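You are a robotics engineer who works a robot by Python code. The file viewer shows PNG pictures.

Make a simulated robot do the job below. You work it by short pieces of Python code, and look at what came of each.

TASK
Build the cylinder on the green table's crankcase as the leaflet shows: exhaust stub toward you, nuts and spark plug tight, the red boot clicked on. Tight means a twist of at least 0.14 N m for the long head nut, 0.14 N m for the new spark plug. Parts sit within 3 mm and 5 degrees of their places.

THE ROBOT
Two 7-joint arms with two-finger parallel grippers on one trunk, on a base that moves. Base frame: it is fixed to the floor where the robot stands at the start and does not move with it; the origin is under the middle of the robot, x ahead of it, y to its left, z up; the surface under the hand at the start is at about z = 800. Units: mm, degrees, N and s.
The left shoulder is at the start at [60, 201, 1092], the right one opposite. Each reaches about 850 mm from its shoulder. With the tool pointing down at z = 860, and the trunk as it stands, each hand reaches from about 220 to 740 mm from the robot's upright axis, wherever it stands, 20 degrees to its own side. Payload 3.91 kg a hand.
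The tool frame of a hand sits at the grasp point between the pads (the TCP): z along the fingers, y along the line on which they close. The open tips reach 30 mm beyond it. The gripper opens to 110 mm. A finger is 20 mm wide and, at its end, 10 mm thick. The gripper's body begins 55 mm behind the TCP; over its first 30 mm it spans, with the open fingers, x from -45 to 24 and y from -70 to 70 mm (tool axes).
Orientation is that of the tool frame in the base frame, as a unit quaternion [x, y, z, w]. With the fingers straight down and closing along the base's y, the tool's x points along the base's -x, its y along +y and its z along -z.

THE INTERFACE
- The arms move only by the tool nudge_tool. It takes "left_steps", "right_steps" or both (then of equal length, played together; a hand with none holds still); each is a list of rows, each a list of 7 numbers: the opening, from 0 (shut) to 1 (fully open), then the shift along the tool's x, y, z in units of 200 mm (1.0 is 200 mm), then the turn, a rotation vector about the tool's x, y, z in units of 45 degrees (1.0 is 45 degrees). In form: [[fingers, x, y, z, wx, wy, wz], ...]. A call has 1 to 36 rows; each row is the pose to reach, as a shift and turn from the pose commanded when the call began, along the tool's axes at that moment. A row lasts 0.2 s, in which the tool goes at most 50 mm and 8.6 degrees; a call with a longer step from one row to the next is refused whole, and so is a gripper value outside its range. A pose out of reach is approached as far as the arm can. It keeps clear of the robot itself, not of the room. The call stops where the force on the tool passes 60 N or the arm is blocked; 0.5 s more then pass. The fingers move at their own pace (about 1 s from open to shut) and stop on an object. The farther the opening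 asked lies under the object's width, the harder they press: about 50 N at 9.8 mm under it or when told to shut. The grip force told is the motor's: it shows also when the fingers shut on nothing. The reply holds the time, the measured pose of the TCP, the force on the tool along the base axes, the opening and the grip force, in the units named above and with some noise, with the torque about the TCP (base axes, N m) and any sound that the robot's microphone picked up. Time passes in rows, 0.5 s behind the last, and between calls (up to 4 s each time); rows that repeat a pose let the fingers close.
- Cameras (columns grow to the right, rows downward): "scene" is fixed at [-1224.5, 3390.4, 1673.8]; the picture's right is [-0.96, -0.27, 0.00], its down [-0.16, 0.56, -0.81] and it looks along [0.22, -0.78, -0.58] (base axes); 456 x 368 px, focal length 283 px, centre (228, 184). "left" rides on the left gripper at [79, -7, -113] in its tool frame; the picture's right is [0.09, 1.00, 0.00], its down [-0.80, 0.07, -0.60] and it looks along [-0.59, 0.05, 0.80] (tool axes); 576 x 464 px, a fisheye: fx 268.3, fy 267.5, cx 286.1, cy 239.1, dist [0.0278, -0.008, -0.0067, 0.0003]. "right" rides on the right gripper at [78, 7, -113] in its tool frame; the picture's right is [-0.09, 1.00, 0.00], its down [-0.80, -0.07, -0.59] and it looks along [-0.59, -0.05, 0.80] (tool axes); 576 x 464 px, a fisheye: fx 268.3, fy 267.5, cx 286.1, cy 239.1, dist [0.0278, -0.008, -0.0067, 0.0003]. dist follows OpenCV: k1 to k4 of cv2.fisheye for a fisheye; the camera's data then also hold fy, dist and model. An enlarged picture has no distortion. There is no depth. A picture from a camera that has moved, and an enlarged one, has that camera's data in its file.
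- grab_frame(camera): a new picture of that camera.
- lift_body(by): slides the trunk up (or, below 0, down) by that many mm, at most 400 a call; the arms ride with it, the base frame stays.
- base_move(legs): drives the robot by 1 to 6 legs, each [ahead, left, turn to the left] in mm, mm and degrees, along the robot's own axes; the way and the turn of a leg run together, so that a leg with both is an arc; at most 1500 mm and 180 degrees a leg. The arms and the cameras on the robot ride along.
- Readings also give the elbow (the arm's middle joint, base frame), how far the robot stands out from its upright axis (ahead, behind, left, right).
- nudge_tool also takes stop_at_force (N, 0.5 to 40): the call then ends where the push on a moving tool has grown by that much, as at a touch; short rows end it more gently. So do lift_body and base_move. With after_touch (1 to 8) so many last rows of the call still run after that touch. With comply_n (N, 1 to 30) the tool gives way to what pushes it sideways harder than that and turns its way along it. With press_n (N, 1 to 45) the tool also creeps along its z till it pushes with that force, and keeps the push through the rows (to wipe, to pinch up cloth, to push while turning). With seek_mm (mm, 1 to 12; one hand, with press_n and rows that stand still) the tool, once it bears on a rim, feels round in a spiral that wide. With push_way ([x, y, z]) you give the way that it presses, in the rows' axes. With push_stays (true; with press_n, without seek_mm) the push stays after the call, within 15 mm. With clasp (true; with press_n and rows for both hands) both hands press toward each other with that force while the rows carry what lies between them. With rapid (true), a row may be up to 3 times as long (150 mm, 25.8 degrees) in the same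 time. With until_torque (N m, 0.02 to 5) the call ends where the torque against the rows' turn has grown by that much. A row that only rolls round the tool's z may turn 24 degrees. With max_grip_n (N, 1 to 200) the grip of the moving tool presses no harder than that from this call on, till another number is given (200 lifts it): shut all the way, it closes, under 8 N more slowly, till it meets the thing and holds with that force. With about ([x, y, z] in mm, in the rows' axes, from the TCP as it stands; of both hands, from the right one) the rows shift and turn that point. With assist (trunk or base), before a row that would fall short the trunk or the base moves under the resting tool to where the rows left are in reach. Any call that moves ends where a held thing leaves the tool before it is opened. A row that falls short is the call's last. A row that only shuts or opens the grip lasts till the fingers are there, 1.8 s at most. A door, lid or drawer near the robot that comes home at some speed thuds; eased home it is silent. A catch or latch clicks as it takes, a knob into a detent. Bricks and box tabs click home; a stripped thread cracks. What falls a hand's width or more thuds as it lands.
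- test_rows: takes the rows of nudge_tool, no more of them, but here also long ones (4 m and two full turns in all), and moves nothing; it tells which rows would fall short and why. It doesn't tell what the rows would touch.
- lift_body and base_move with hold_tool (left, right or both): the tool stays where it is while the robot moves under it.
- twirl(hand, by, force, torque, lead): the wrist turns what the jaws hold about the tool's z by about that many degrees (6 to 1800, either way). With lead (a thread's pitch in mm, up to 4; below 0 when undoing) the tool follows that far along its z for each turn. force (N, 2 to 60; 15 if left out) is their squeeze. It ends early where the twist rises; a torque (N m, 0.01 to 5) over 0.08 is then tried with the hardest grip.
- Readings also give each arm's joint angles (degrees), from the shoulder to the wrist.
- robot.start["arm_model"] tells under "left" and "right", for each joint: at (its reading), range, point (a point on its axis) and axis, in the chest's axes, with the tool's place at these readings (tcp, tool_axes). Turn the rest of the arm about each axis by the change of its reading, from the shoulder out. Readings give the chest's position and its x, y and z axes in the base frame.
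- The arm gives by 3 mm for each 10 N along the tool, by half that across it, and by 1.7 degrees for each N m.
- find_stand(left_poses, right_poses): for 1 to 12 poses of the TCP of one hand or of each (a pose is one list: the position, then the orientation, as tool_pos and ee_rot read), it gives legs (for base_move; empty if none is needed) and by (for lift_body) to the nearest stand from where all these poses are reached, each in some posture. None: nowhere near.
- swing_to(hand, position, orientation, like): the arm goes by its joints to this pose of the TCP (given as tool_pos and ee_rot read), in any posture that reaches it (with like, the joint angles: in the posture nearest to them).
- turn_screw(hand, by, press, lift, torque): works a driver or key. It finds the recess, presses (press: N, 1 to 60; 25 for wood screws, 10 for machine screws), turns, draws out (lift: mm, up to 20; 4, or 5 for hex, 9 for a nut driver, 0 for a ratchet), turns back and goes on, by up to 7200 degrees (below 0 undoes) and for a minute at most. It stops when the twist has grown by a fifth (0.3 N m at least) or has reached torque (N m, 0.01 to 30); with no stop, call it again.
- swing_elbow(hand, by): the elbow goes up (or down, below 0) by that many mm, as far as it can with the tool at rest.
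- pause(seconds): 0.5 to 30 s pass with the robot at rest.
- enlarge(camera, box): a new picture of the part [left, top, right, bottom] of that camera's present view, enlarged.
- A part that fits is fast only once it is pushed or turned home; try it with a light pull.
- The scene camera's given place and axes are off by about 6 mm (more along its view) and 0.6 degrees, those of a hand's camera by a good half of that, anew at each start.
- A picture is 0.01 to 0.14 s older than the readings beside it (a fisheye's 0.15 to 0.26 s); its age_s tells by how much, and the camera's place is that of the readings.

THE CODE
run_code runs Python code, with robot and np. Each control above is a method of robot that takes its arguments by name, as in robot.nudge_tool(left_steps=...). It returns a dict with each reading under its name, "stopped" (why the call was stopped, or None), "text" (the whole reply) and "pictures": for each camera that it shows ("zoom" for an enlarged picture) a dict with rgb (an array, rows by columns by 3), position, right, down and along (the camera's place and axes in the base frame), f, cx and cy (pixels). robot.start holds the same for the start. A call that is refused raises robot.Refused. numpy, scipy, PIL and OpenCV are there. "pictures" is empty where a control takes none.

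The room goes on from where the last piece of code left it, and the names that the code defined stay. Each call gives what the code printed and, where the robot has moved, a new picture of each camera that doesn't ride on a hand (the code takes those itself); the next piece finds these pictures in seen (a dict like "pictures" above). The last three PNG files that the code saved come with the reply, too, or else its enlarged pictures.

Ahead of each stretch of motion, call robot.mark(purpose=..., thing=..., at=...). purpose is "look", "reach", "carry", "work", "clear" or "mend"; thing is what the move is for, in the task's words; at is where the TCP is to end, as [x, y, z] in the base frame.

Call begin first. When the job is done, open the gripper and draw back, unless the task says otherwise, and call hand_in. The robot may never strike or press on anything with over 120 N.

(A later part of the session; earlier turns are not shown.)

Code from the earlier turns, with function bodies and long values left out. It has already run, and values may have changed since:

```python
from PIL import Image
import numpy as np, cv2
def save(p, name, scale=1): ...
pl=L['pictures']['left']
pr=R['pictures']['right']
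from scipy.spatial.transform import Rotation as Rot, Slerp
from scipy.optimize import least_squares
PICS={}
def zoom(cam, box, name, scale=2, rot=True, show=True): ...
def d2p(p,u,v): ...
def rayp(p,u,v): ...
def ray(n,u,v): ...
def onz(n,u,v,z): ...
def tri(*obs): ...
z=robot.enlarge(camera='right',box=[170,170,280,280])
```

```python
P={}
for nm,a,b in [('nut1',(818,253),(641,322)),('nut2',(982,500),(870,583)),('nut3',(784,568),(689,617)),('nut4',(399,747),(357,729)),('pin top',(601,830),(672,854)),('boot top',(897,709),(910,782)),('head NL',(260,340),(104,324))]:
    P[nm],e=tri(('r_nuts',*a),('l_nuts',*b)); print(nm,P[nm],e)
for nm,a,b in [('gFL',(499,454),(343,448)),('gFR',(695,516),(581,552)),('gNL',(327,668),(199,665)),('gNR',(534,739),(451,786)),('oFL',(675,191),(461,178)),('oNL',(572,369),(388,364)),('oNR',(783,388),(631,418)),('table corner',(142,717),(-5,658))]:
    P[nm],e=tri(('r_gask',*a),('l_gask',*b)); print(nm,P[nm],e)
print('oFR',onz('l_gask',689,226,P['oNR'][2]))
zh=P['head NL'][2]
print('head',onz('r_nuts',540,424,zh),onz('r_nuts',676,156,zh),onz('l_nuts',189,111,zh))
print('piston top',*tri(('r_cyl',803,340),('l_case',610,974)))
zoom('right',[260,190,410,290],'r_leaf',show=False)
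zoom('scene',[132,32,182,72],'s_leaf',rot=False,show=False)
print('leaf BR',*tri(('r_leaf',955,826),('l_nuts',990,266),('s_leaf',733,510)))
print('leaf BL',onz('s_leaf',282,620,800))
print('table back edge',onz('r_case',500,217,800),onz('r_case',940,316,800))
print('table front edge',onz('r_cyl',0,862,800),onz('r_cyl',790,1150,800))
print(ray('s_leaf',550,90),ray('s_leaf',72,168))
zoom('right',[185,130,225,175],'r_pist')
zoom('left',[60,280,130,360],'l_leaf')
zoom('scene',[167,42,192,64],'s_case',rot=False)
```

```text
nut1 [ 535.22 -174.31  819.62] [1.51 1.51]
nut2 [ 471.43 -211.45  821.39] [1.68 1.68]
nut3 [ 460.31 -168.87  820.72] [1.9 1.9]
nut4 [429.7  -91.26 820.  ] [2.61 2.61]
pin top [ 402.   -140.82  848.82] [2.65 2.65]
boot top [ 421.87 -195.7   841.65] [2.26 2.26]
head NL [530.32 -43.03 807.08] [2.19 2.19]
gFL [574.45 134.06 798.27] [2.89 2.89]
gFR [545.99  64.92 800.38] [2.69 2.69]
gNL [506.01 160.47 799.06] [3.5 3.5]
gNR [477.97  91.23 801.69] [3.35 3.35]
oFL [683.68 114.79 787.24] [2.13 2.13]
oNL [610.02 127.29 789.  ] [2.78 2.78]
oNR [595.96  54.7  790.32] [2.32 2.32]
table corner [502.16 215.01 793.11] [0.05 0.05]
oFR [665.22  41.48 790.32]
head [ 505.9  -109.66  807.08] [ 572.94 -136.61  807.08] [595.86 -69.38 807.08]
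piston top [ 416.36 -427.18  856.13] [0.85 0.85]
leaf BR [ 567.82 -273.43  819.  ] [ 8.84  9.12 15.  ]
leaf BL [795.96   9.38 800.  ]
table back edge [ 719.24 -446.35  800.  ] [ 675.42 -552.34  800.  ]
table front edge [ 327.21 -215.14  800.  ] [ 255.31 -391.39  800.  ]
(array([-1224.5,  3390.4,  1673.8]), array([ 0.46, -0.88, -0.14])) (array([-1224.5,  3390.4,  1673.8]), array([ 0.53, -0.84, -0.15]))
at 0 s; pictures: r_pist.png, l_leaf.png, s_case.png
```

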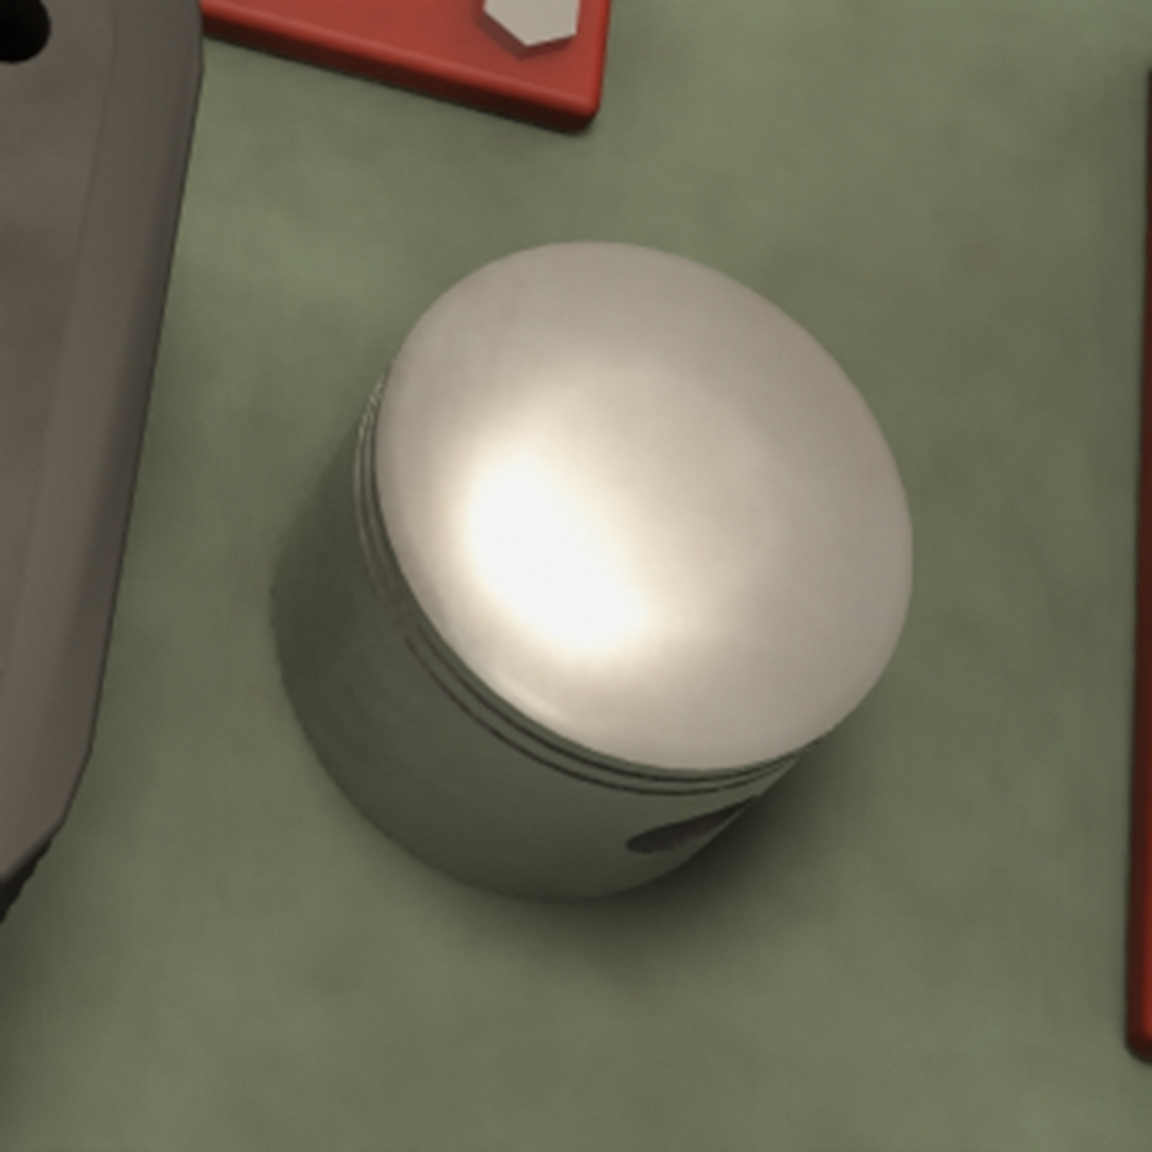

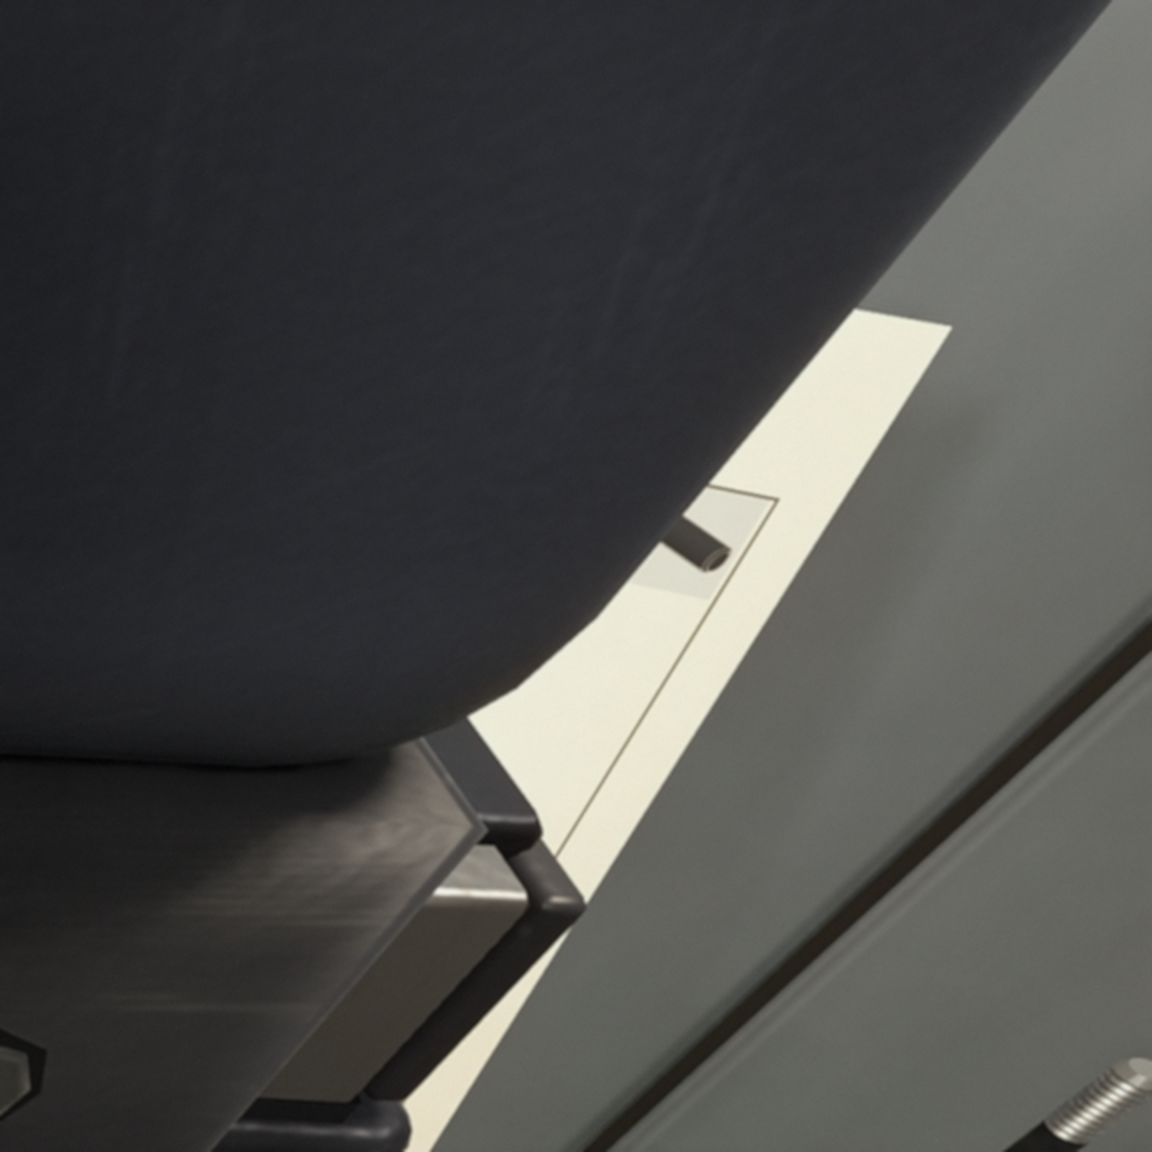

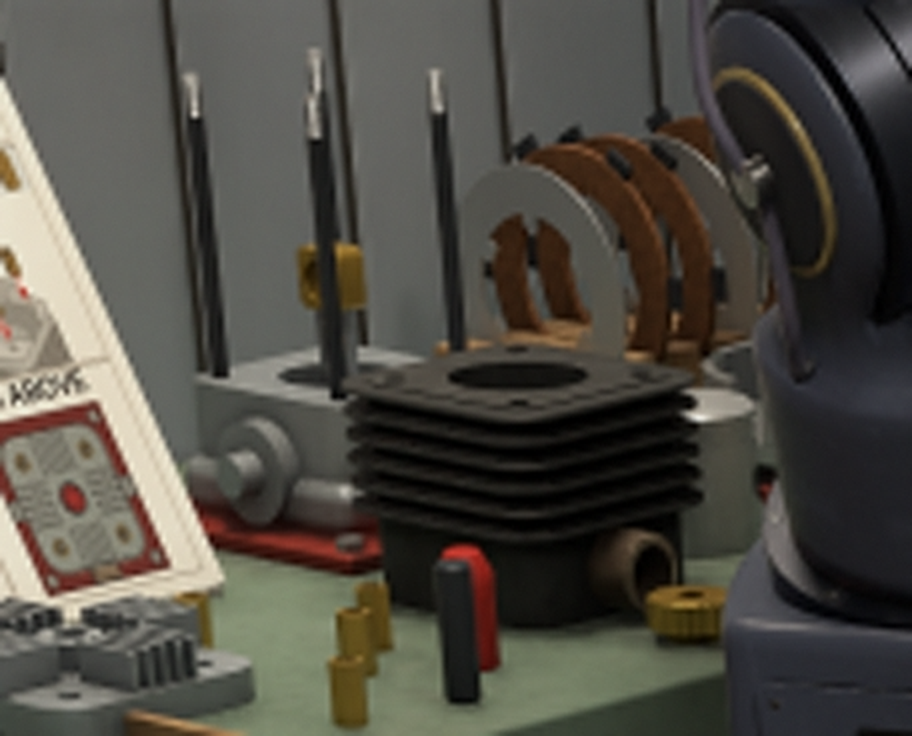

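```python
TH=np.radians(-22.0)
EA=np.array([np.cos(TH),np.sin(TH),0]); EL=np.array([-np.sin(TH),np.cos(TH),0]); EZ=np.array([0,0,1.])
def T(p): p=np.array(p,float); return np.stack([p@EA,p@EL,p[...,2]],-1)
def B(a,l,z): return a*EA+l*EL+z*EZ
def fproj(p,X):
    d=np.atleast_2d(X)-p['position']; x=d@p['right'];y=d@p['down'];z=d@p['along']
    r=np.hypot(x,y); th=np.arctan2(r,z); k=p['dist']
    td=th*(1+k[0]*th**2+k[1]*th**4+k[2]*th**6+k[3]*th**8)
    return np.stack([p['cx']+p['f']*td*x/r,p['cy']+p['fy']*td*y/r],-1)
def fray(p,u,v):
    x=(u-p['cx'])/p['f'];y=(v-p['cy'])/p['fy'];td=np.hypot(x,y);th=td;k=p['dist']
    for i in range(20): th=td/(1+k[0]*th**2+k[1]*th**4+k[2]*th**6+k[3]*th**8)
    return p['position'],p['along']*np.cos(th)+np.sin(th)*(p['right']*x+p['down']*y)/td
FR={}
def frame(cam,name=None):
    p=robot.grab_frame(camera=cam)['pictures'][cam]; FR[cam]=p
    if name: Image.fromarray(p['rgb']).resize((1152,928),Image.LANCZOS).rotate(180).save(name+'.png')
    return p
def snap(cam,name,X,rad,show=False,minhalf=20):
    p=FR[cam]; c=fproj(p,X)[0]; h=max(minhalf,268*np.arctan(rad/np.linalg.norm(np.array(X)-p['position'])))
    if not(0<c[0]<576 and 0<c[1]<464): return None
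    box=[max(0,c[0]-h),max(0,c[1]-h),min(576,c[0]+h),min(464,c[1]+h)]
    return zoom(cam,box,name,show=show)
SPOT=dict(studs=([570,-415,975],65),deck=([570,-415,870],70),cyl=([445,-317,880],80),pist=([416,-427,835],50),plug=([312,-357,845],45),
 nutsA=([450,-190,820],55),nutsB=([415,-118,825],50),nut1=([535,-174,812],30),head=([551,-90,815],75),green=([526,113,803],70),orange=([636,84,798],70))
def survey(cam,tag,keys=None):
    frame(cam)
    for k in (keys or SPOT):
        try: snap(cam,f'{tag}_{k}',*SPOT[k])
        except robot.Refused as e: print(k,e)
survey('left','L0'); survey('right','R0')
print([ (k,round(v['f'])) for k,v in PICS.items() if k[1]=='0'])
def fz(p,u,v,z): o,d=fray(p,u/2,v/2); return o+d*(z-o[2])/d[2]
print('table right corners',T(fz(pr,155,112,800)),T(fz(pr,165,445,800)))
print('leaf TR',T(tri(('l_leaf',951,326),('s_leaf',550,90))[0]), 'BR',T(tri(('r_leaf',955,826),('l_nuts',990,266))[0]))
print('rack near-left',T(onz('l_case',622,778,800)),T(onz('l_case',565,598,800)))
def ftri(a,b):
    A=np.zeros((3,3));bb=np.zeros(3)
    for o,d in (a,b):
        M=np.eye(3)-np.outer(d,d);A+=M;bb+=M@o
    return np.linalg.solve(A,bb)
print('base screws',ftri(fray(pl,668/2,69/2),fray(pr,806/2,70/2)),ftri(fray(pl,458/2,74/2),fray(pr,611/2,81/2)))
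print('wall foot right',T(fz(pr,385,115,0)),T(fz(pr,400,45,0)))
zoom('right',[85,170,175,255],'r_rack')
snap('right','tmp1',[570,-415,900],25,show=True)
snap('left','tmp2',[570,-415,900],25,show=True)
```

```text
[('L0_studs', 897), ('L0_deck', 1193), ('L0_cyl', 802), ('L0_pist', 1158), ('L0_plug', 972), ('L0_nutsA', 1783), ('L0_nutsB', 2002), ('L0_nut1', 2149), ('L0_head', 1762), ('L0_green', 2006), ('L0_orange', 2149), ('R0_studs', 1919), ('R0_deck', 2149), ('R0_cyl', 1539), ('R0_pist', 2149), ('R0_plug', 2100), ('R0_nutsA', 2149), ('R0_nutsB', 2149), ('R0_nut1', 2149), ('R0_head', 1969), ('R0_green', 1697), ('R0_orange', 2130)]
table right corners [ 389.34 -583.14  800.  ] [ 833.53 -584.67  800.  ]
leaf TR [ 781.1   -38.19 1078.58] BR [634.44 -46.5  799.57]
rack near-left [ 686.61 -320.66  800.  ] [ 785.63 -319.07  800.  ]
base screws [153.56 195.31 261.13] [ 180.58 -171.63  179.77]
wall foot right [ 407.76 -571.76    0.  ] [ 231.57 -577.48    0.  ]
at 0 s; pictures: r_rack.png, tmp1.png, tmp2.png
```

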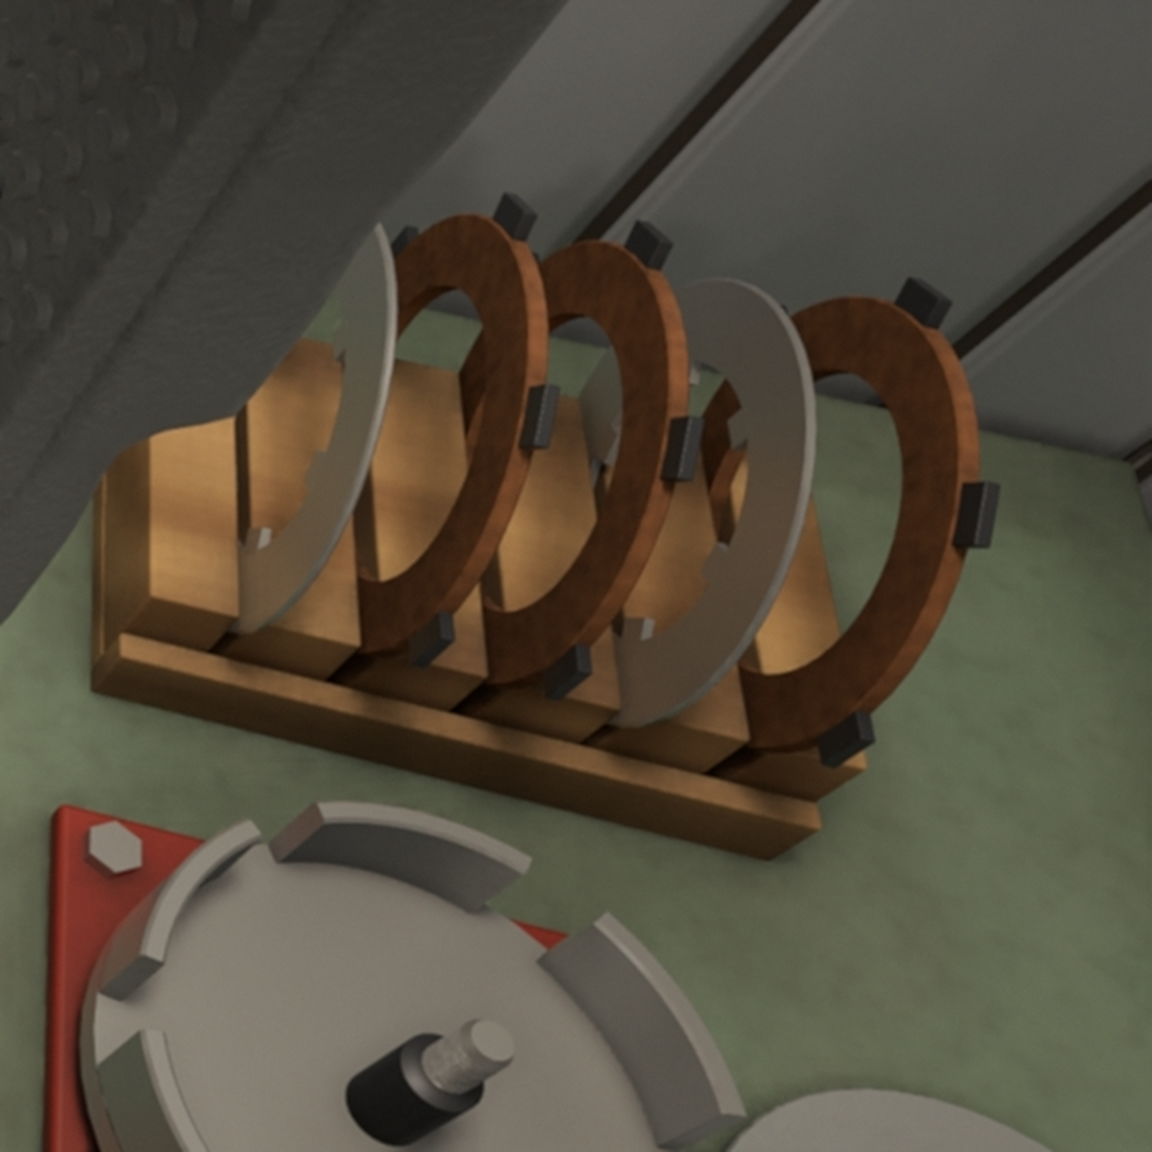

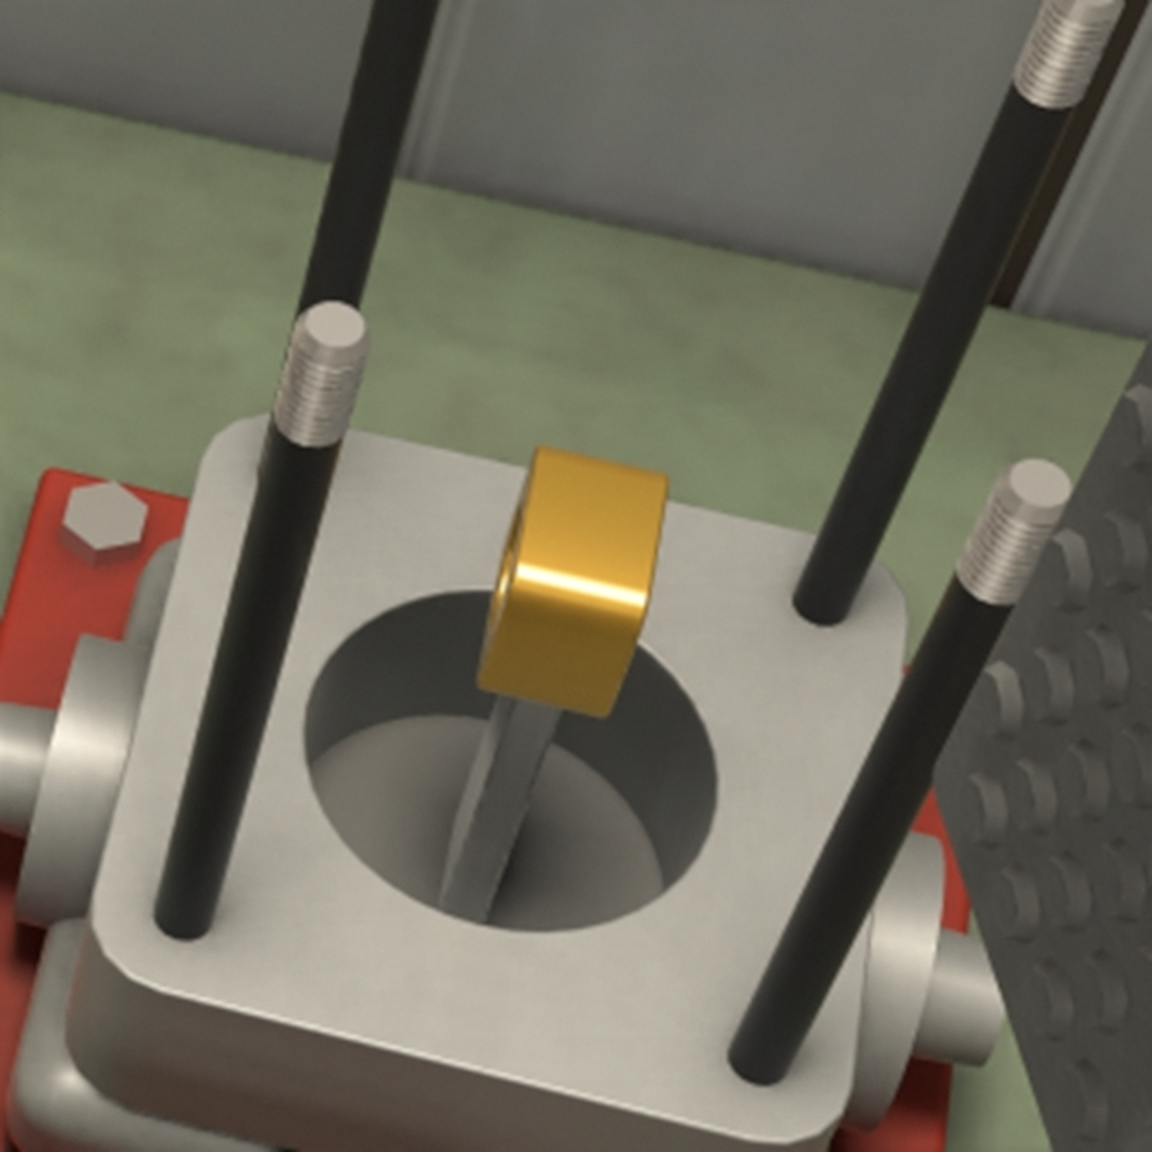

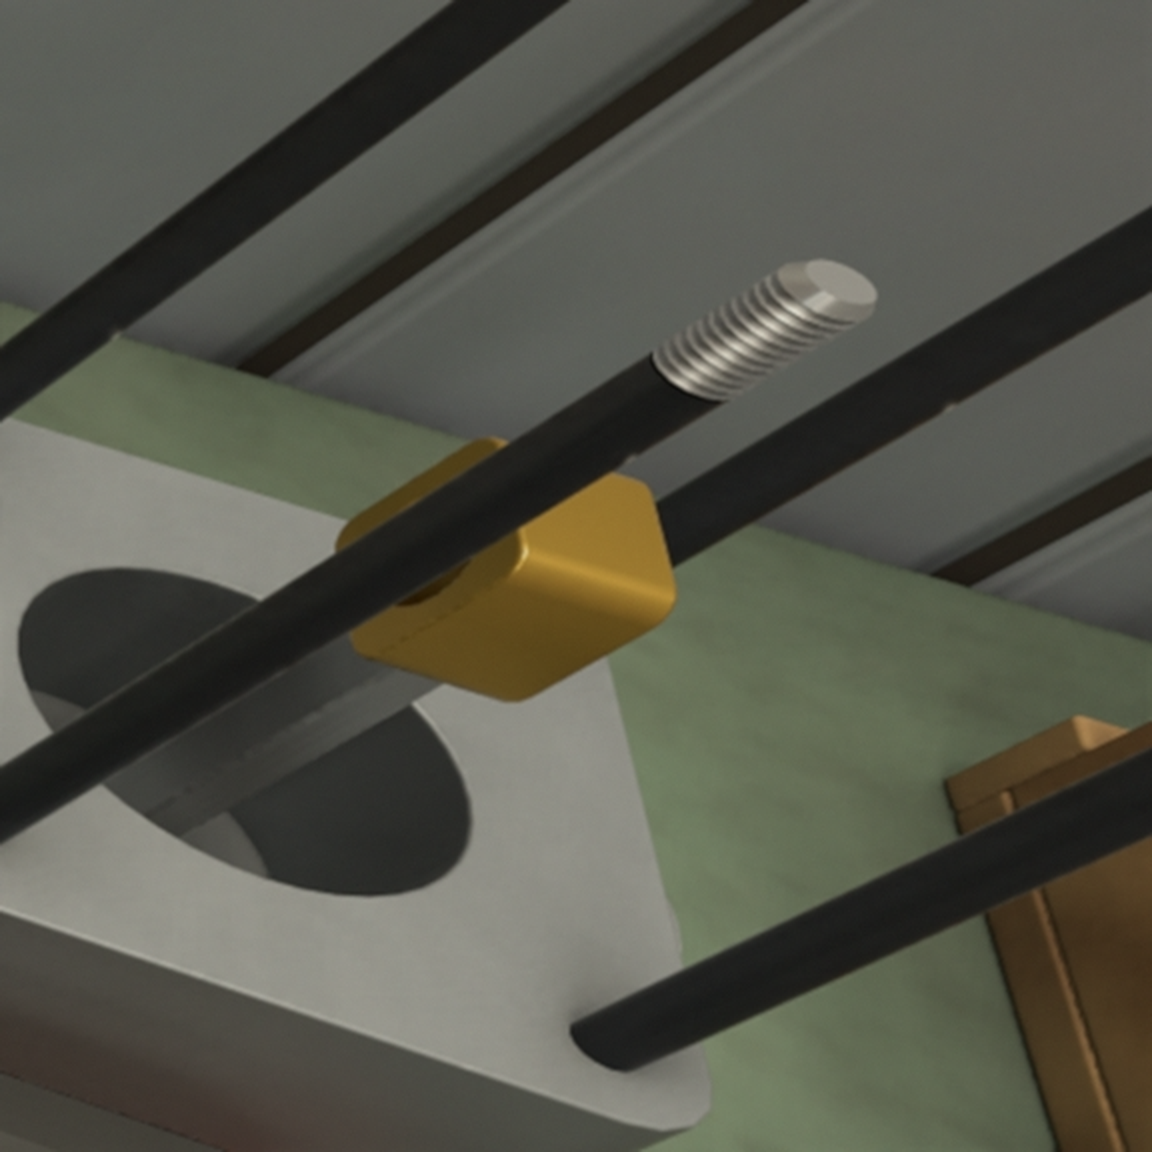

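```python
from scipy import ndimage as ndi
from PIL import ImageDraw
CAL={'left':np.zeros(6),'right':np.zeros(6)}   # dt (mm, cam axes), dr (deg, cam axes)
VC={}                                           # per-view correction (base axes mm, deg)
def nomR(p):
    M=np.stack([p['right'],p['down'],p['along']],1); U,_,Vt=np.linalg.svd(M); return U@Vt
def vtag(n): return n.split('_')[0]
def cpose(n,cal=None,vc=None):
    p=PICS[n]; R0=nomR(p)
    if p['cam']=='scene': return p['position'],R0
    c=CAL[p['cam']] if cal is None else cal
    v=VC.get(vtag(n),np.zeros(6)) if vc is None else vc
    return p['position']+R0@c[:3]+v[:3], Rot.from_rotvec(np.radians(v[3:])).as_matrix()@R0@Rot.from_rotvec(np.radians(c[3:])).as_matrix()
def proj(n,X,pose=None):
    p=PICS[n]; o,Rm=pose or cpose(n); d=(np.asarray(X,float)-o)@Rm
    return np.stack([p['cx']+p['f']*d[...,0]/d[...,2],p['cy']+p['f']*d[...,1]/d[...,2]],-1)
def camdir(n,uv):
    p=PICS[n]; d=np.array([(uv[0]-p['cx'])/p['f'],(uv[1]-p['cy'])/p['f'],1]); return d/np.linalg.norm(d)
def ray(n,u,v):
    o,Rm=cpose(n); return o,Rm@camdir(n,d2p(PICS[n],u,v))
def samp(n,X):
    uv=proj(n,X).astype(np.float32)-0.5
    return cv2.remap(PICS[n]['rgb'].astype(np.float32),uv[...,0],uv[...,1],cv2.INTER_CUBIC,borderMode=cv2.BORDER_REPLICATE)
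def ortho(n,X,half,N=400,e1=None,e2=None):
    e1=-EL if e1 is None else e1; e2=-EA if e2 is None else e2
    g=(np.arange(N)+.5)/N*2*half-half
    return samp(n,np.array(X,float)+g[None,:,None]*e1+g[:,None,None]*e2)
SHEET=[]
def findc(n,X,r,S=4,e1=None,e2=None,arc=None,dr=0.6,fixr=False,label=''):
    e1=-EL if e1 is None else e1; e2=-EA if e2 is None else e2
    X=np.array(X,float); half=r+S+2; res=max(0.08,half/200); N=int(2*half/res); res=2*half/N
    im=ortho(n,X,half,N,e1,e2); sg=0.25/res
    gx=ndi.gaussian_filter(im,(sg,sg,0),order=(0,1,0)); gy=ndi.gaussian_filter(im,(sg,sg,0),order=(1,0,0))
    a=np.radians(np.linspace(*(arc or (0,360)),72,endpoint=False)); ca,sa=np.cos(a),np.sin(a)
    o=np.arange(-S,S+.01,0.15); U,V=np.meshgrid(o,o); sc=0
    for c_,s_ in zip(ca,sa):
        G=np.sqrt(np.linalg.norm(gx*c_+gy*s_,axis=2)).astype(np.float32)
        sc=sc+cv2.remap(G,((U+r*c_+half)/res-.5).astype(np.float32),((V+r*s_+half)/res-.5).astype(np.float32),cv2.INTER_LINEAR)
    i=np.unravel_index(np.argmax(sc),sc.shape); c=np.array([U[i],V[i],r])
    for it in range(3):
        t=np.linspace(-dr,dr,41)+c[2]
        u=((c[0]+t[None]*ca[:,None]+half)/res-.5).astype(np.float32); v=((c[1]+t[None]*sa[:,None]+half)/res-.5).astype(np.float32)
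        G=np.linalg.norm(cv2.remap(gx,u,v,cv2.INTER_CUBIC)*ca[:,None,None]+cv2.remap(gy,u,v,cv2.INTER_CUBIC)*sa[:,None,None],axis=2)
        k=G.argmax(1); w=np.sqrt(G.max(1)/G.max())*((k>0)&(k<40)); px=c[0]+t[k]*ca; py=c[1]+t[k]*sa
        f=lambda q: np.r_[w*(np.hypot(px-q[0],py-q[1])-q[2]),(q[2]-r)*(100 if fixr else 0.01)]
        s=least_squares(f,c,loss='cauchy',f_scale=0.06); c=s.x
    err=np.median(np.abs(np.hypot(px-c[0],py-c[1])-c[2]))
    Y=X+c[0]*e1+c[1]*e2
    t_=Image.fromarray(np.clip(255*(np.clip(im,0,255)/255)**0.7,0,255).astype(np.uint8)).resize((190,190),Image.BICUBIC); d=ImageDraw.Draw(t_); k=95/half
    for c_,s_ in zip(ca[::2],sa[::2]): x,y=95+k*(c[0]+c[2]*c_),95+k*(c[1]+c[2]*s_); d.point([(x-.5,y-.5)],fill=(255,0,255))
    d.text((2,2),f'{n} {label}',fill=(0,255,255)); d.text((2,178),f'r{c[2]:.2f} e{err:.2f}',fill=(0,255,255)); SHEET.append(t_)
    return Y,c[2],err
def sheet(name='sheet',cols=6):
    n=len(SHEET); im=Image.new('RGB',(190*min(cols,n),190*((n+cols-1)//cols)))
    for i,t in enumerate(SHEET): im.paste(t,(190*(i%cols),190*(i//cols)))
    im.save(name+'.png'); SHEET.clear()
OBS={}   # (view,feature)->(picture, unit direction in camera axes)
def obs(n,feat,X,r,**k):
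    Y,rr,e=findc(n,X,r,label=feat,**k); OBS[(vtag(n),feat)]=(n,camdir(n,proj(n,Y))); return Y,rr,e
CORN={'FL':(1,1),'FR':(1,-1),'NL':(-1,1),'NR':(-1,-1)}
SQ={'stud':[684.3,-171.3,977,0],'cyl':[531.7,-127.4,885,0],'head':[544.6,123,807,0],'green':[445.5,301.6,800,0],'orange':[560.5,317.5,789,11]}
PITCH=[72.]
def sqpt(q,c,pitch=None):
    h=(pitch or PITCH[0])/2; a=np.radians(q[3]); u,v=CORN[c] if c!='C' else (0,0)
    return B(q[0]+h*(u*np.cos(a)-v*np.sin(a)),q[1]+h*(u*np.sin(a)+v*np.cos(a)),q[2])
PT={k:P[k].copy() for k in ['nut1','nut2','nut3','nut4']}; PT['pin']=P['pin top'].copy(); PT['boot']=P['boot top'].copy(); PT['plug']=np.array([311.7,-356.7,874.8])
def fpos(f):
    if '.' in f: o,c=f.split('.'); return sqpt(SQ[o],c)
    return PT[f]
RAD={'stud':3.0,'cyl':4.6,'head':4.6,'green':5.2,'orange':5.2,'nut1':4.2,'nut2':4.2,'nut3':4.2,'nut4':4.2,'pin':6,'boot':7,'plug':3,'green.C':33,'orange.C':30,'cyl.C':29,'head.C':7.5}
def frad(f): return RAD.get(f,RAD.get(f.split('.')[0]))
PICOF={'stud':'studs','nut1':'nut1','nut2':'nutsA','nut3':'nutsA','boot':'nutsA','nut4':'nutsB','pin':'nutsB'}
def obsall(tag,feats,S=4):
    for f in feats.split():
        o=f.split('.')[0]; obs(f'{tag}_{PICOF.get(o,o)}',f,fpos(f),frad(f),S=S)
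obsall('R0','stud.NL stud.NR stud.FR cyl.FL cyl.FR cyl.NL cyl.NR head.NL head.NR head.FR green.FL green.FR green.NL green.NR orange.FL orange.NL orange.NR nut1 nut2 nut3 nut4 pin boot plug',S=6)
sheet('s1')
obsall('L0','stud.NL stud.NR stud.FR stud.FL cyl.FL cyl.FR cyl.NL cyl.NR head.NL head.FL head.C green.FL green.FR green.NL green.NR orange.FL orange.FR orange.NL orange.NR nut1 nut2 nut3 nut4 pin boot plug',S=6)
sheet('s2')
```

```text
at 0 s; pictures: s1.png, s2.png
```

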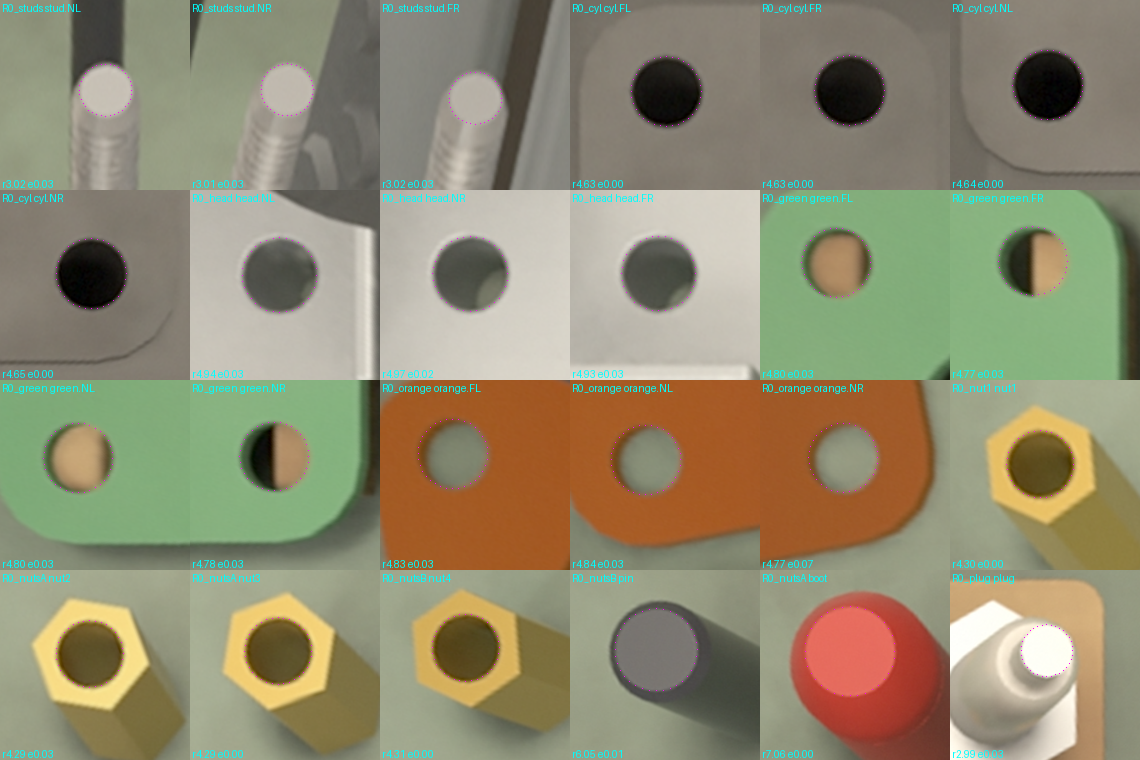

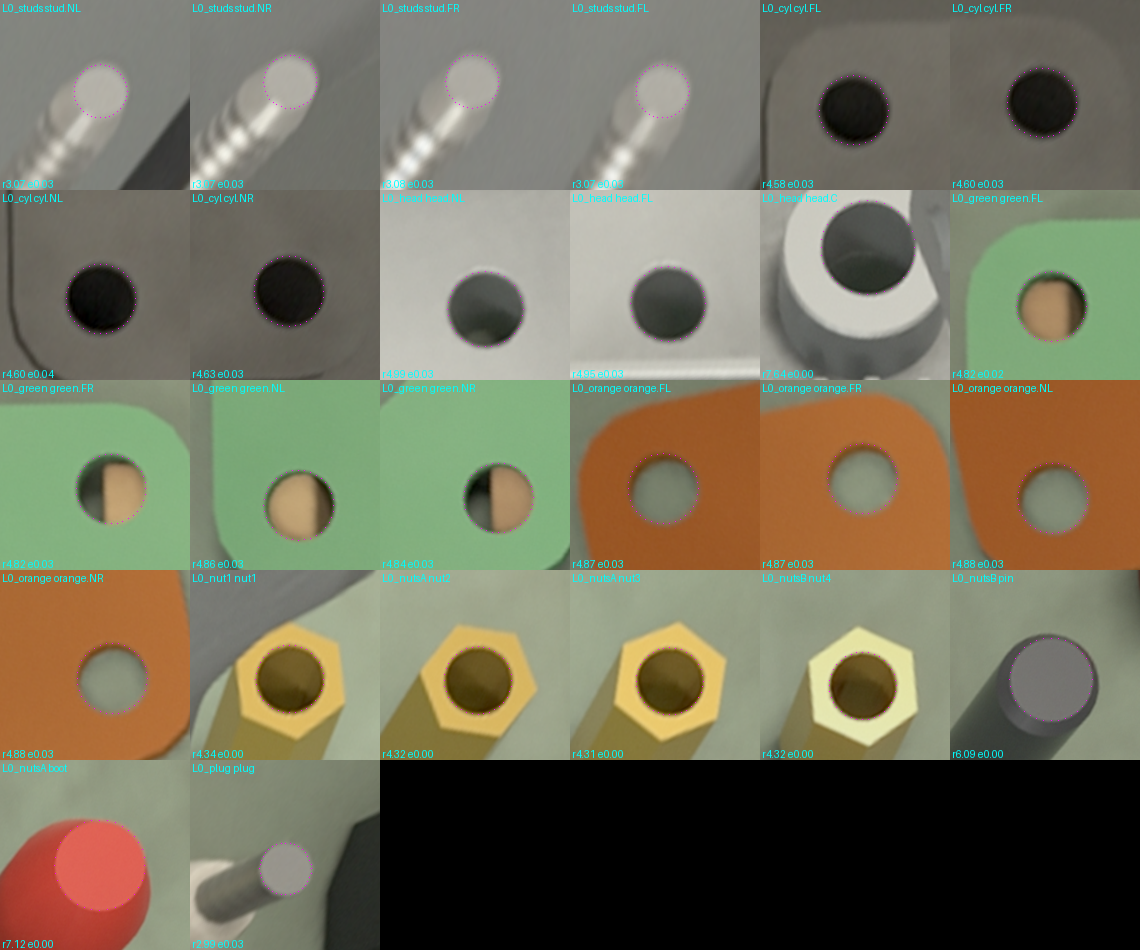

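```python
del OBS[('L0','head.C')]
def BA(verbose=True,vs=(0.3,0.04)):
    views=sorted({v for v,f in OBS}); feats={f for v,f in OBS}
    sq=sorted({f.split('.')[0] for f in feats if '.' in f}); pts=sorted(f for f in feats if '.' not in f)
    x0=np.r_[CAL['left'],CAL['right'],PITCH,np.concatenate([VC.get(v,np.zeros(6)) for v in views]),np.concatenate([SQ[s] for s in sq]),np.concatenate([PT[p] for p in pts])]
    def put(x):
        CAL['left']=x[:6].copy();CAL['right']=x[6:12].copy();PITCH[0]=x[12];i=13
        for v in views: VC[v]=x[i:i+6].copy(); i+=6
        for s in sq: SQ[s]=x[i:i+4].copy(); i+=4
        for p in pts: PT[p]=x[i:i+3].copy(); i+=3
    keys=list(OBS); pn={v:OBS[(v,f)][0] for v,f in keys}
    def res(x,only=False):
        put(x); ps={v:cpose(pn[v]) for v in views}; fp={f:fpos(f) for f in feats}
        D=np.array([(fp[f]-ps[v][0])@ps[v][1] for v,f in keys]); U=np.array([OBS[k][1] for k in keys])
        dist=np.linalg.norm(D,axis=1,keepdims=True); E=np.cross(D,U)
        if only: return E
        r=[(E/dist/2.5e-4).ravel()]
        for c in CAL.values(): r+=[c[:3]/3,c[3:]/0.3]
        for v in views: r+=[VC[v][:3]/vs[0],VC[v][3:]/vs[1]]
        r.append(np.array([PT['nut%d'%i][2]-PT['nut1'][2] for i in (2,3,4)])/0.05)
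        r.append((x[13+6*len(views):]-x0[13+6*len(views):])/100)
        return np.concatenate(r)
    s=least_squares(res,x0,loss='soft_l1',f_scale=2.5,x_scale='jac'); E=np.linalg.norm(res(s.x,True),axis=1)
    sd=np.sqrt(np.diag(np.linalg.inv(s.jac.T@s.jac)))
    if verbose:
        print('rms %.3f worst'%np.sqrt((E**2).mean()),[(keys[i],round(E[i],2)) for i in np.argsort(-E)[:3]],'pitch %.2f +-%.2f'%(PITCH[0],sd[12]))
        print('calL',CAL['left'],sd[:6]); print('calR',CAL['right'],sd[6:12]); i=13+6*len(views)
        for v in views[-0:]: print(' ',v,VC[v],end=';')
        print()
        for q in sq: print(q,SQ[q],sd[i:i+4]); i+=4
        for p in pts: print(p,T(PT[p]),sd[i:i+3]); i+=3
BA()
for i in range(3):
    g=robot.grab_frame(camera='right'); p=g['pictures']['right']; print(p['position'],p['along']*100, list(g.keys()))
print({k:(PICS[k]['position'],PICS[k]['along']*100) for k in ['R0_studs','R0_cyl']})
```

```text
rms 0.031 worst [(('R0', 'orange.NR'), np.float64(0.07)), (('R0', 'green.FR'), np.float64(0.07)), (('R0', 'head.NL'), np.float64(0.06))] pitch 71.67 +-0.97
calL [-0.74  1.25  3.06  0.04 -0.1   0.21] [2.93 2.24 2.48 0.08 0.15 0.19]
calR [ 0.25 -1.31 -3.09  0.01  0.14 -0.39] [2.92 2.27 2.44 0.09 0.15 0.19]
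  L0 [ 0.03 -0.   -0.02  0.    0.   -0.  ];  R0 [-0.03  0.    0.02 -0.    0.    0.01];
cyl [ 531.2  -127.53  883.43    0.57] [3.84 3.   5.86 0.23]
green [441.2  296.27 808.23   0.58] [3.15 4.5  6.85 0.23]
head [540.36 121.83 811.33   0.55] [3.94 2.83 6.78 0.24]
orange [553.76 311.77 798.96  11.59] [4.25 4.75 6.97 0.24]
stud [ 685.02 -171.36  975.65    0.57] [5.65 3.58 4.77 0.24]
boot [463.37 -23.25 841.94] [2.95 2.55 6.38]
nut1 [558.65  38.96 821.84] [4.06 2.56 6.64]
nut2 [514.54 -19.1  821.84] [3.41 2.7  6.64]
nut3 [488.14  16.08 821.84] [3.28 2.44 6.64]
nut4 [430.48  76.14 821.84] [2.99 2.27 6.64]
pin [423.91  20.25 849.97] [2.77 2.28 6.28]
plug [ 423.13 -216.5   870.15] [2.53 4.05 6.03]
[ 280.8 -256.6 1319.4] [ 59.26  -5.41 -80.37] ['stopped', 'text', 'taken', 'pictures']
[ 280.8 -256.6 1319.4] [ 59.26  -5.41 -80.37] ['stopped', 'text', 'taken', 'pictures']
[ 280.8 -256.6 1319.4] [ 59.26  -5.41 -80.37] ['stopped', 'text', 'taken', 'pictures']
{'R0_studs': (array([ 280.8, -256.6, 1319.4]), array([ 59.26,  -5.41, -80.37])), 'R0_cyl': (array([ 280.8, -256.6, 1319.4]), array([ 59.26,  -5.41, -80.37]))}
at 0 s; pictures: none, as the robot has not moved
```

```python
def oview(n,X,half,name=None,N=1000,e1=None,e2=None,step=10,gamma=0.7,yaw=0):
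    if e1 is None:
        Rz=Rot.from_euler('z',yaw,degrees=True); e1=Rz.apply(-EL); e2=Rz.apply(-EA)
    im=ortho(n,X,half,N,e1,e2); t=Image.fromarray(np.clip(255*(np.clip(im,0,255)/255)**gamma,0,255).astype(np.uint8)); d=ImageDraw.Draw(t,'RGBA'); k=N/2/half
    for g in np.arange(-(half//step)*step,half,step):
        c=(255,0,255,140) if g==0 else (0,255,255,60)
        d.line([(N/2+g*k,0),(N/2+g*k,N)],fill=c); d.line([(0,N/2+g*k),(N,N/2+g*k)],fill=c)
        d.text((N/2+g*k+2,0),'%g'%g,fill=(255,255,0)); d.text((0,N/2+g*k),'%g'%g,fill=(255,255,0))
    if name: t.save(name+'.png')
    return t
def side(ims,name,cols=None):
    cols=cols or len(ims); w,h=ims[0].size; im=Image.new('RGB',(w*cols,h*((len(ims)+cols-1)//cols)))
    for i,t in enumerate(ims): im.paste(t,(w*(i%cols),h*(i//cols)))
    im.save(name+'.png')
oview('R0_cyl',fpos('cyl.C'),70,'o1',yaw=.57)
side([oview('R0_head',fpos('head.C'),70,yaw=.57,N=760),oview('L0_head',fpos('head.C'),70,yaw=.57,N=760)],'o2')
side([oview('L0_green',fpos('green.C'),60,yaw=.57,N=760),oview('L0_orange',fpos('orange.C'),60,yaw=11.59,N=760)],'o3')
```

```text
at 0 s; pictures: o1.png, o2.png, o3.png
```

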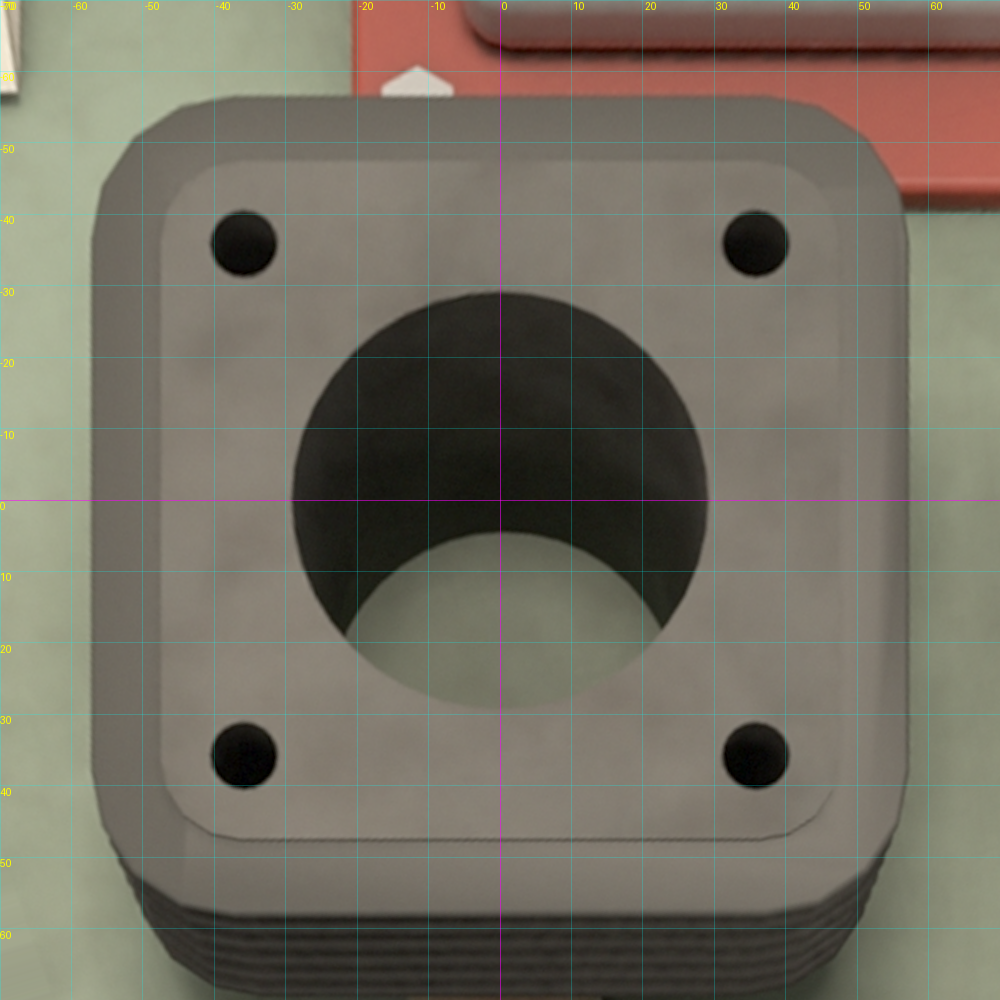

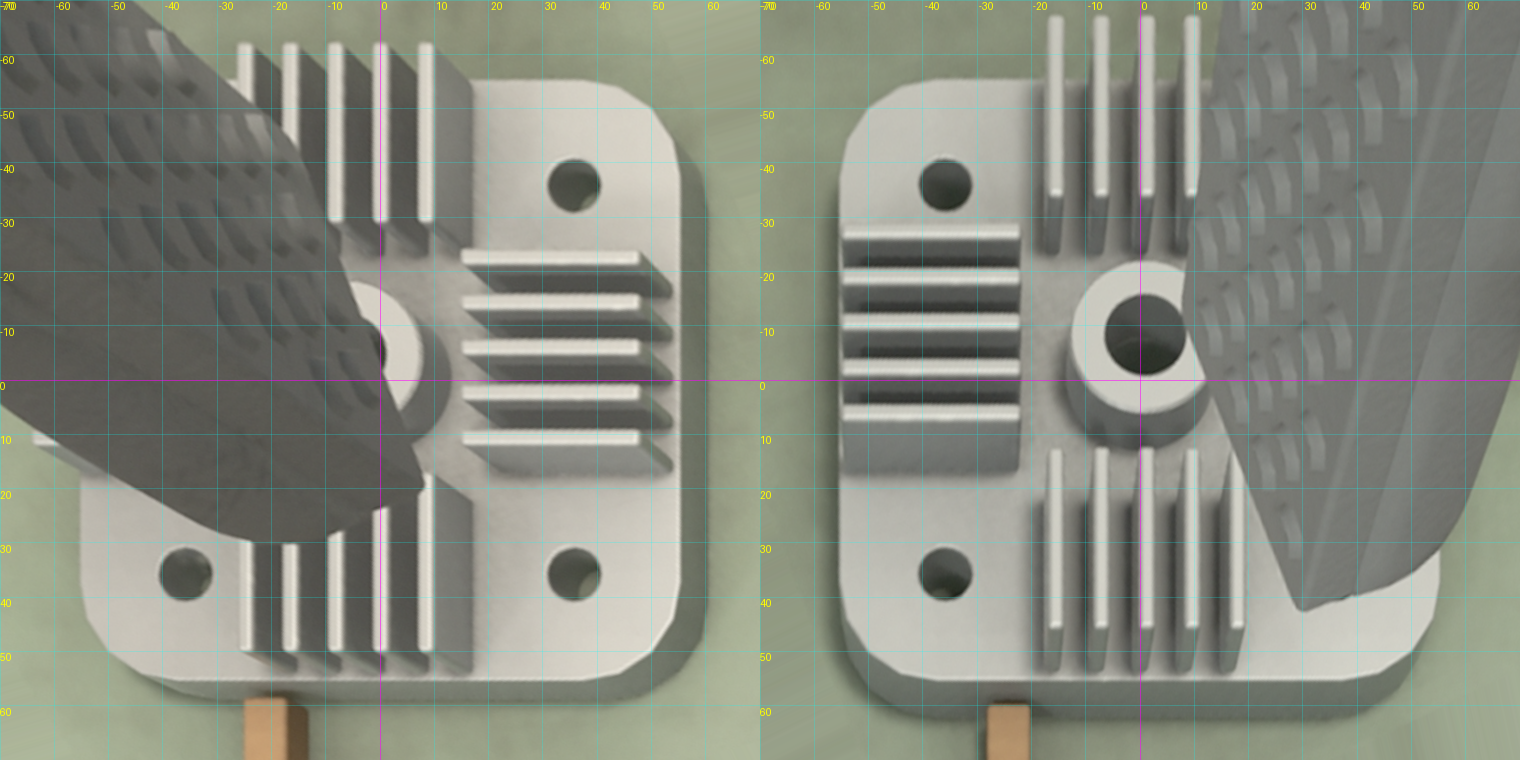

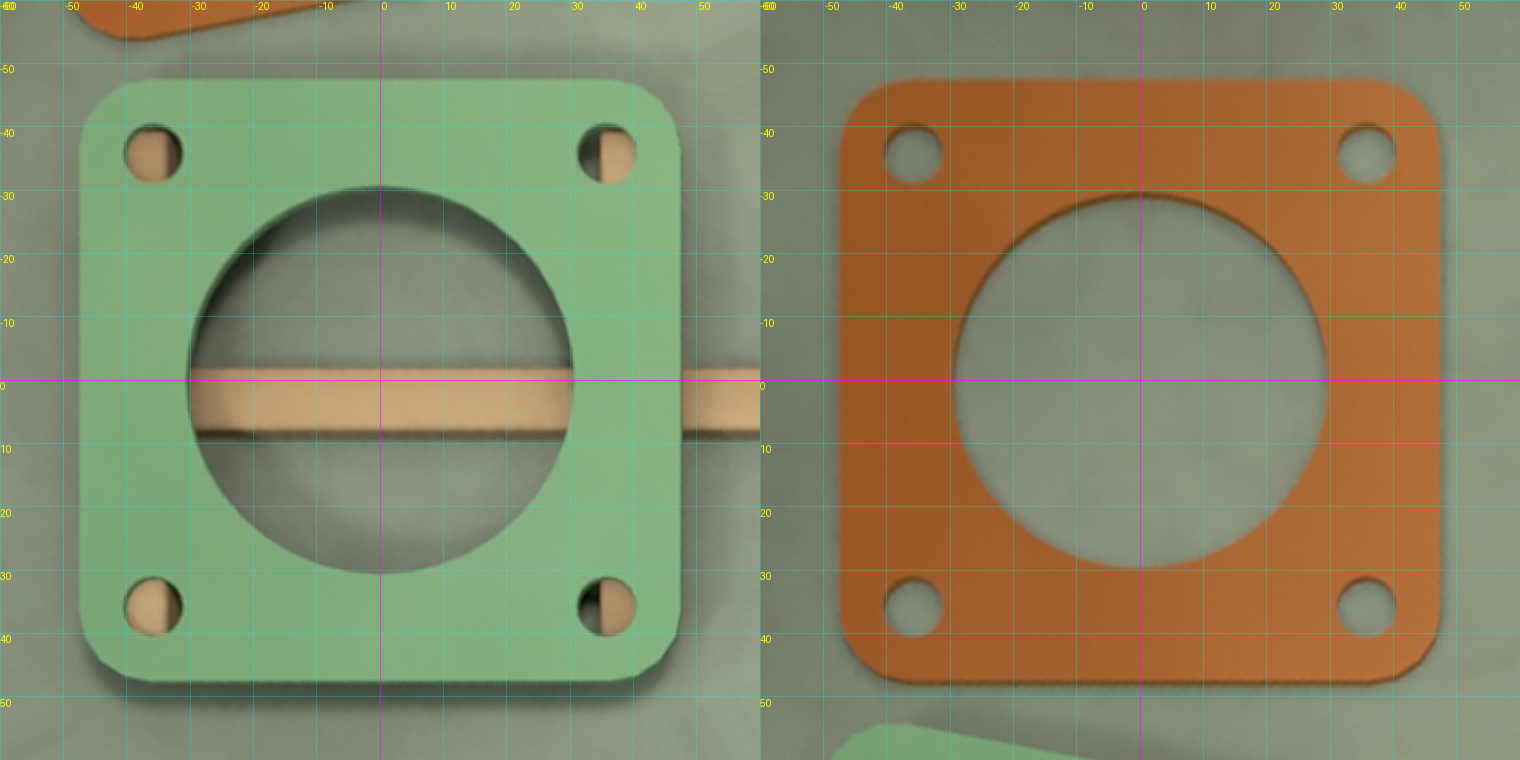

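```python
print('shelf post foot',T(fz(pl,655,240,0)))
o,d=fray(pl,790/2,535/2)
for z in (400,600,800): print(' post ray',T(o+d*(z-o[2])/d[2]))
print('table FL corner',T(fz(pl,728,372,798)))
YT=0.57
def ori(yaw=0,tilt=0,roll=0):
    # tool down, camera toward -A at yaw 0; tilt>0 points the fingers forward (away from camera side)
    R0=np.array([[-1,0,0],[0,1,0],[0,0,-1.]])
    return Rot.from_euler('z',np.degrees(TH)+yaw,degrees=True)*Rot.from_euler('y',-tilt,degrees=True)*Rot.from_euler('x',roll,degrees=True)*Rot.from_matrix(R0)
def rel(stand,pos,R):
    h=Rot.from_euler('z',np.degrees(TH)+stand[2],degrees=True).inv()
    return [float(x) for x in np.r_[h.apply(pos-B(stand[0],stand[1],0)),(h*R).as_quat()]]
LP=[(B(441,296,834),ori(0)),(B(554,312,828),ori(11.6)),(B(540,122,845),ori(0)),(B(685,-171,925),ori(0)),(B(685,-171,1050),ori(0)),(B(441,296,1000),ori(0))]
RP=[(B(546,-240,860),ori(-45)),(B(531,-170,900),ori(0)),(B(685,-214,1100),ori(0)),(B(685,-171,935),ori(0)),(B(423,-216,850),ori(0)),(B(415,5,858),ori(60,50)),(B(685,-265,916),ori(-90,-40)),(B(685,-215,916),ori(-90,-40)),(B(721,-135,1040),ori(60)),(B(721,-135,1040),ori(-60)),(B(559,39,845),ori(0)),(B(430,76,845),ori(0))]
for st in [(130,-30,-13),(110,-30,-10),(130,-40,-8),(100,-40,-13)]:
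    r=robot.find_stand(left_poses=[rel(st,*p) for p in LP],right_poses=[rel(st,*p) for p in RP]); print(st,r['text'])
zoom('scene',[130,0,250,140],'s_rob',rot=False)
zoom('scene',[160,10,200,50],'s_grip',rot=False)
```

```text
shelf post foot [383.13 432.64   0.  ]
 post ray [732.52 951.86 400.  ]
 post ray [620.04 763.45 600.  ]
 post ray [507.56 575.03 800.  ]
table FL corner [374.16 378.53 798.  ]
(130, -30, -13) legs: []
by: 0.0
(110, -30, -10) legs: None
by: None
(130, -40, -8) legs: None
by: None
(100, -40, -13) legs: None
by: None
at 0 s; pictures: scene, s_rob.png, s_grip.png
```

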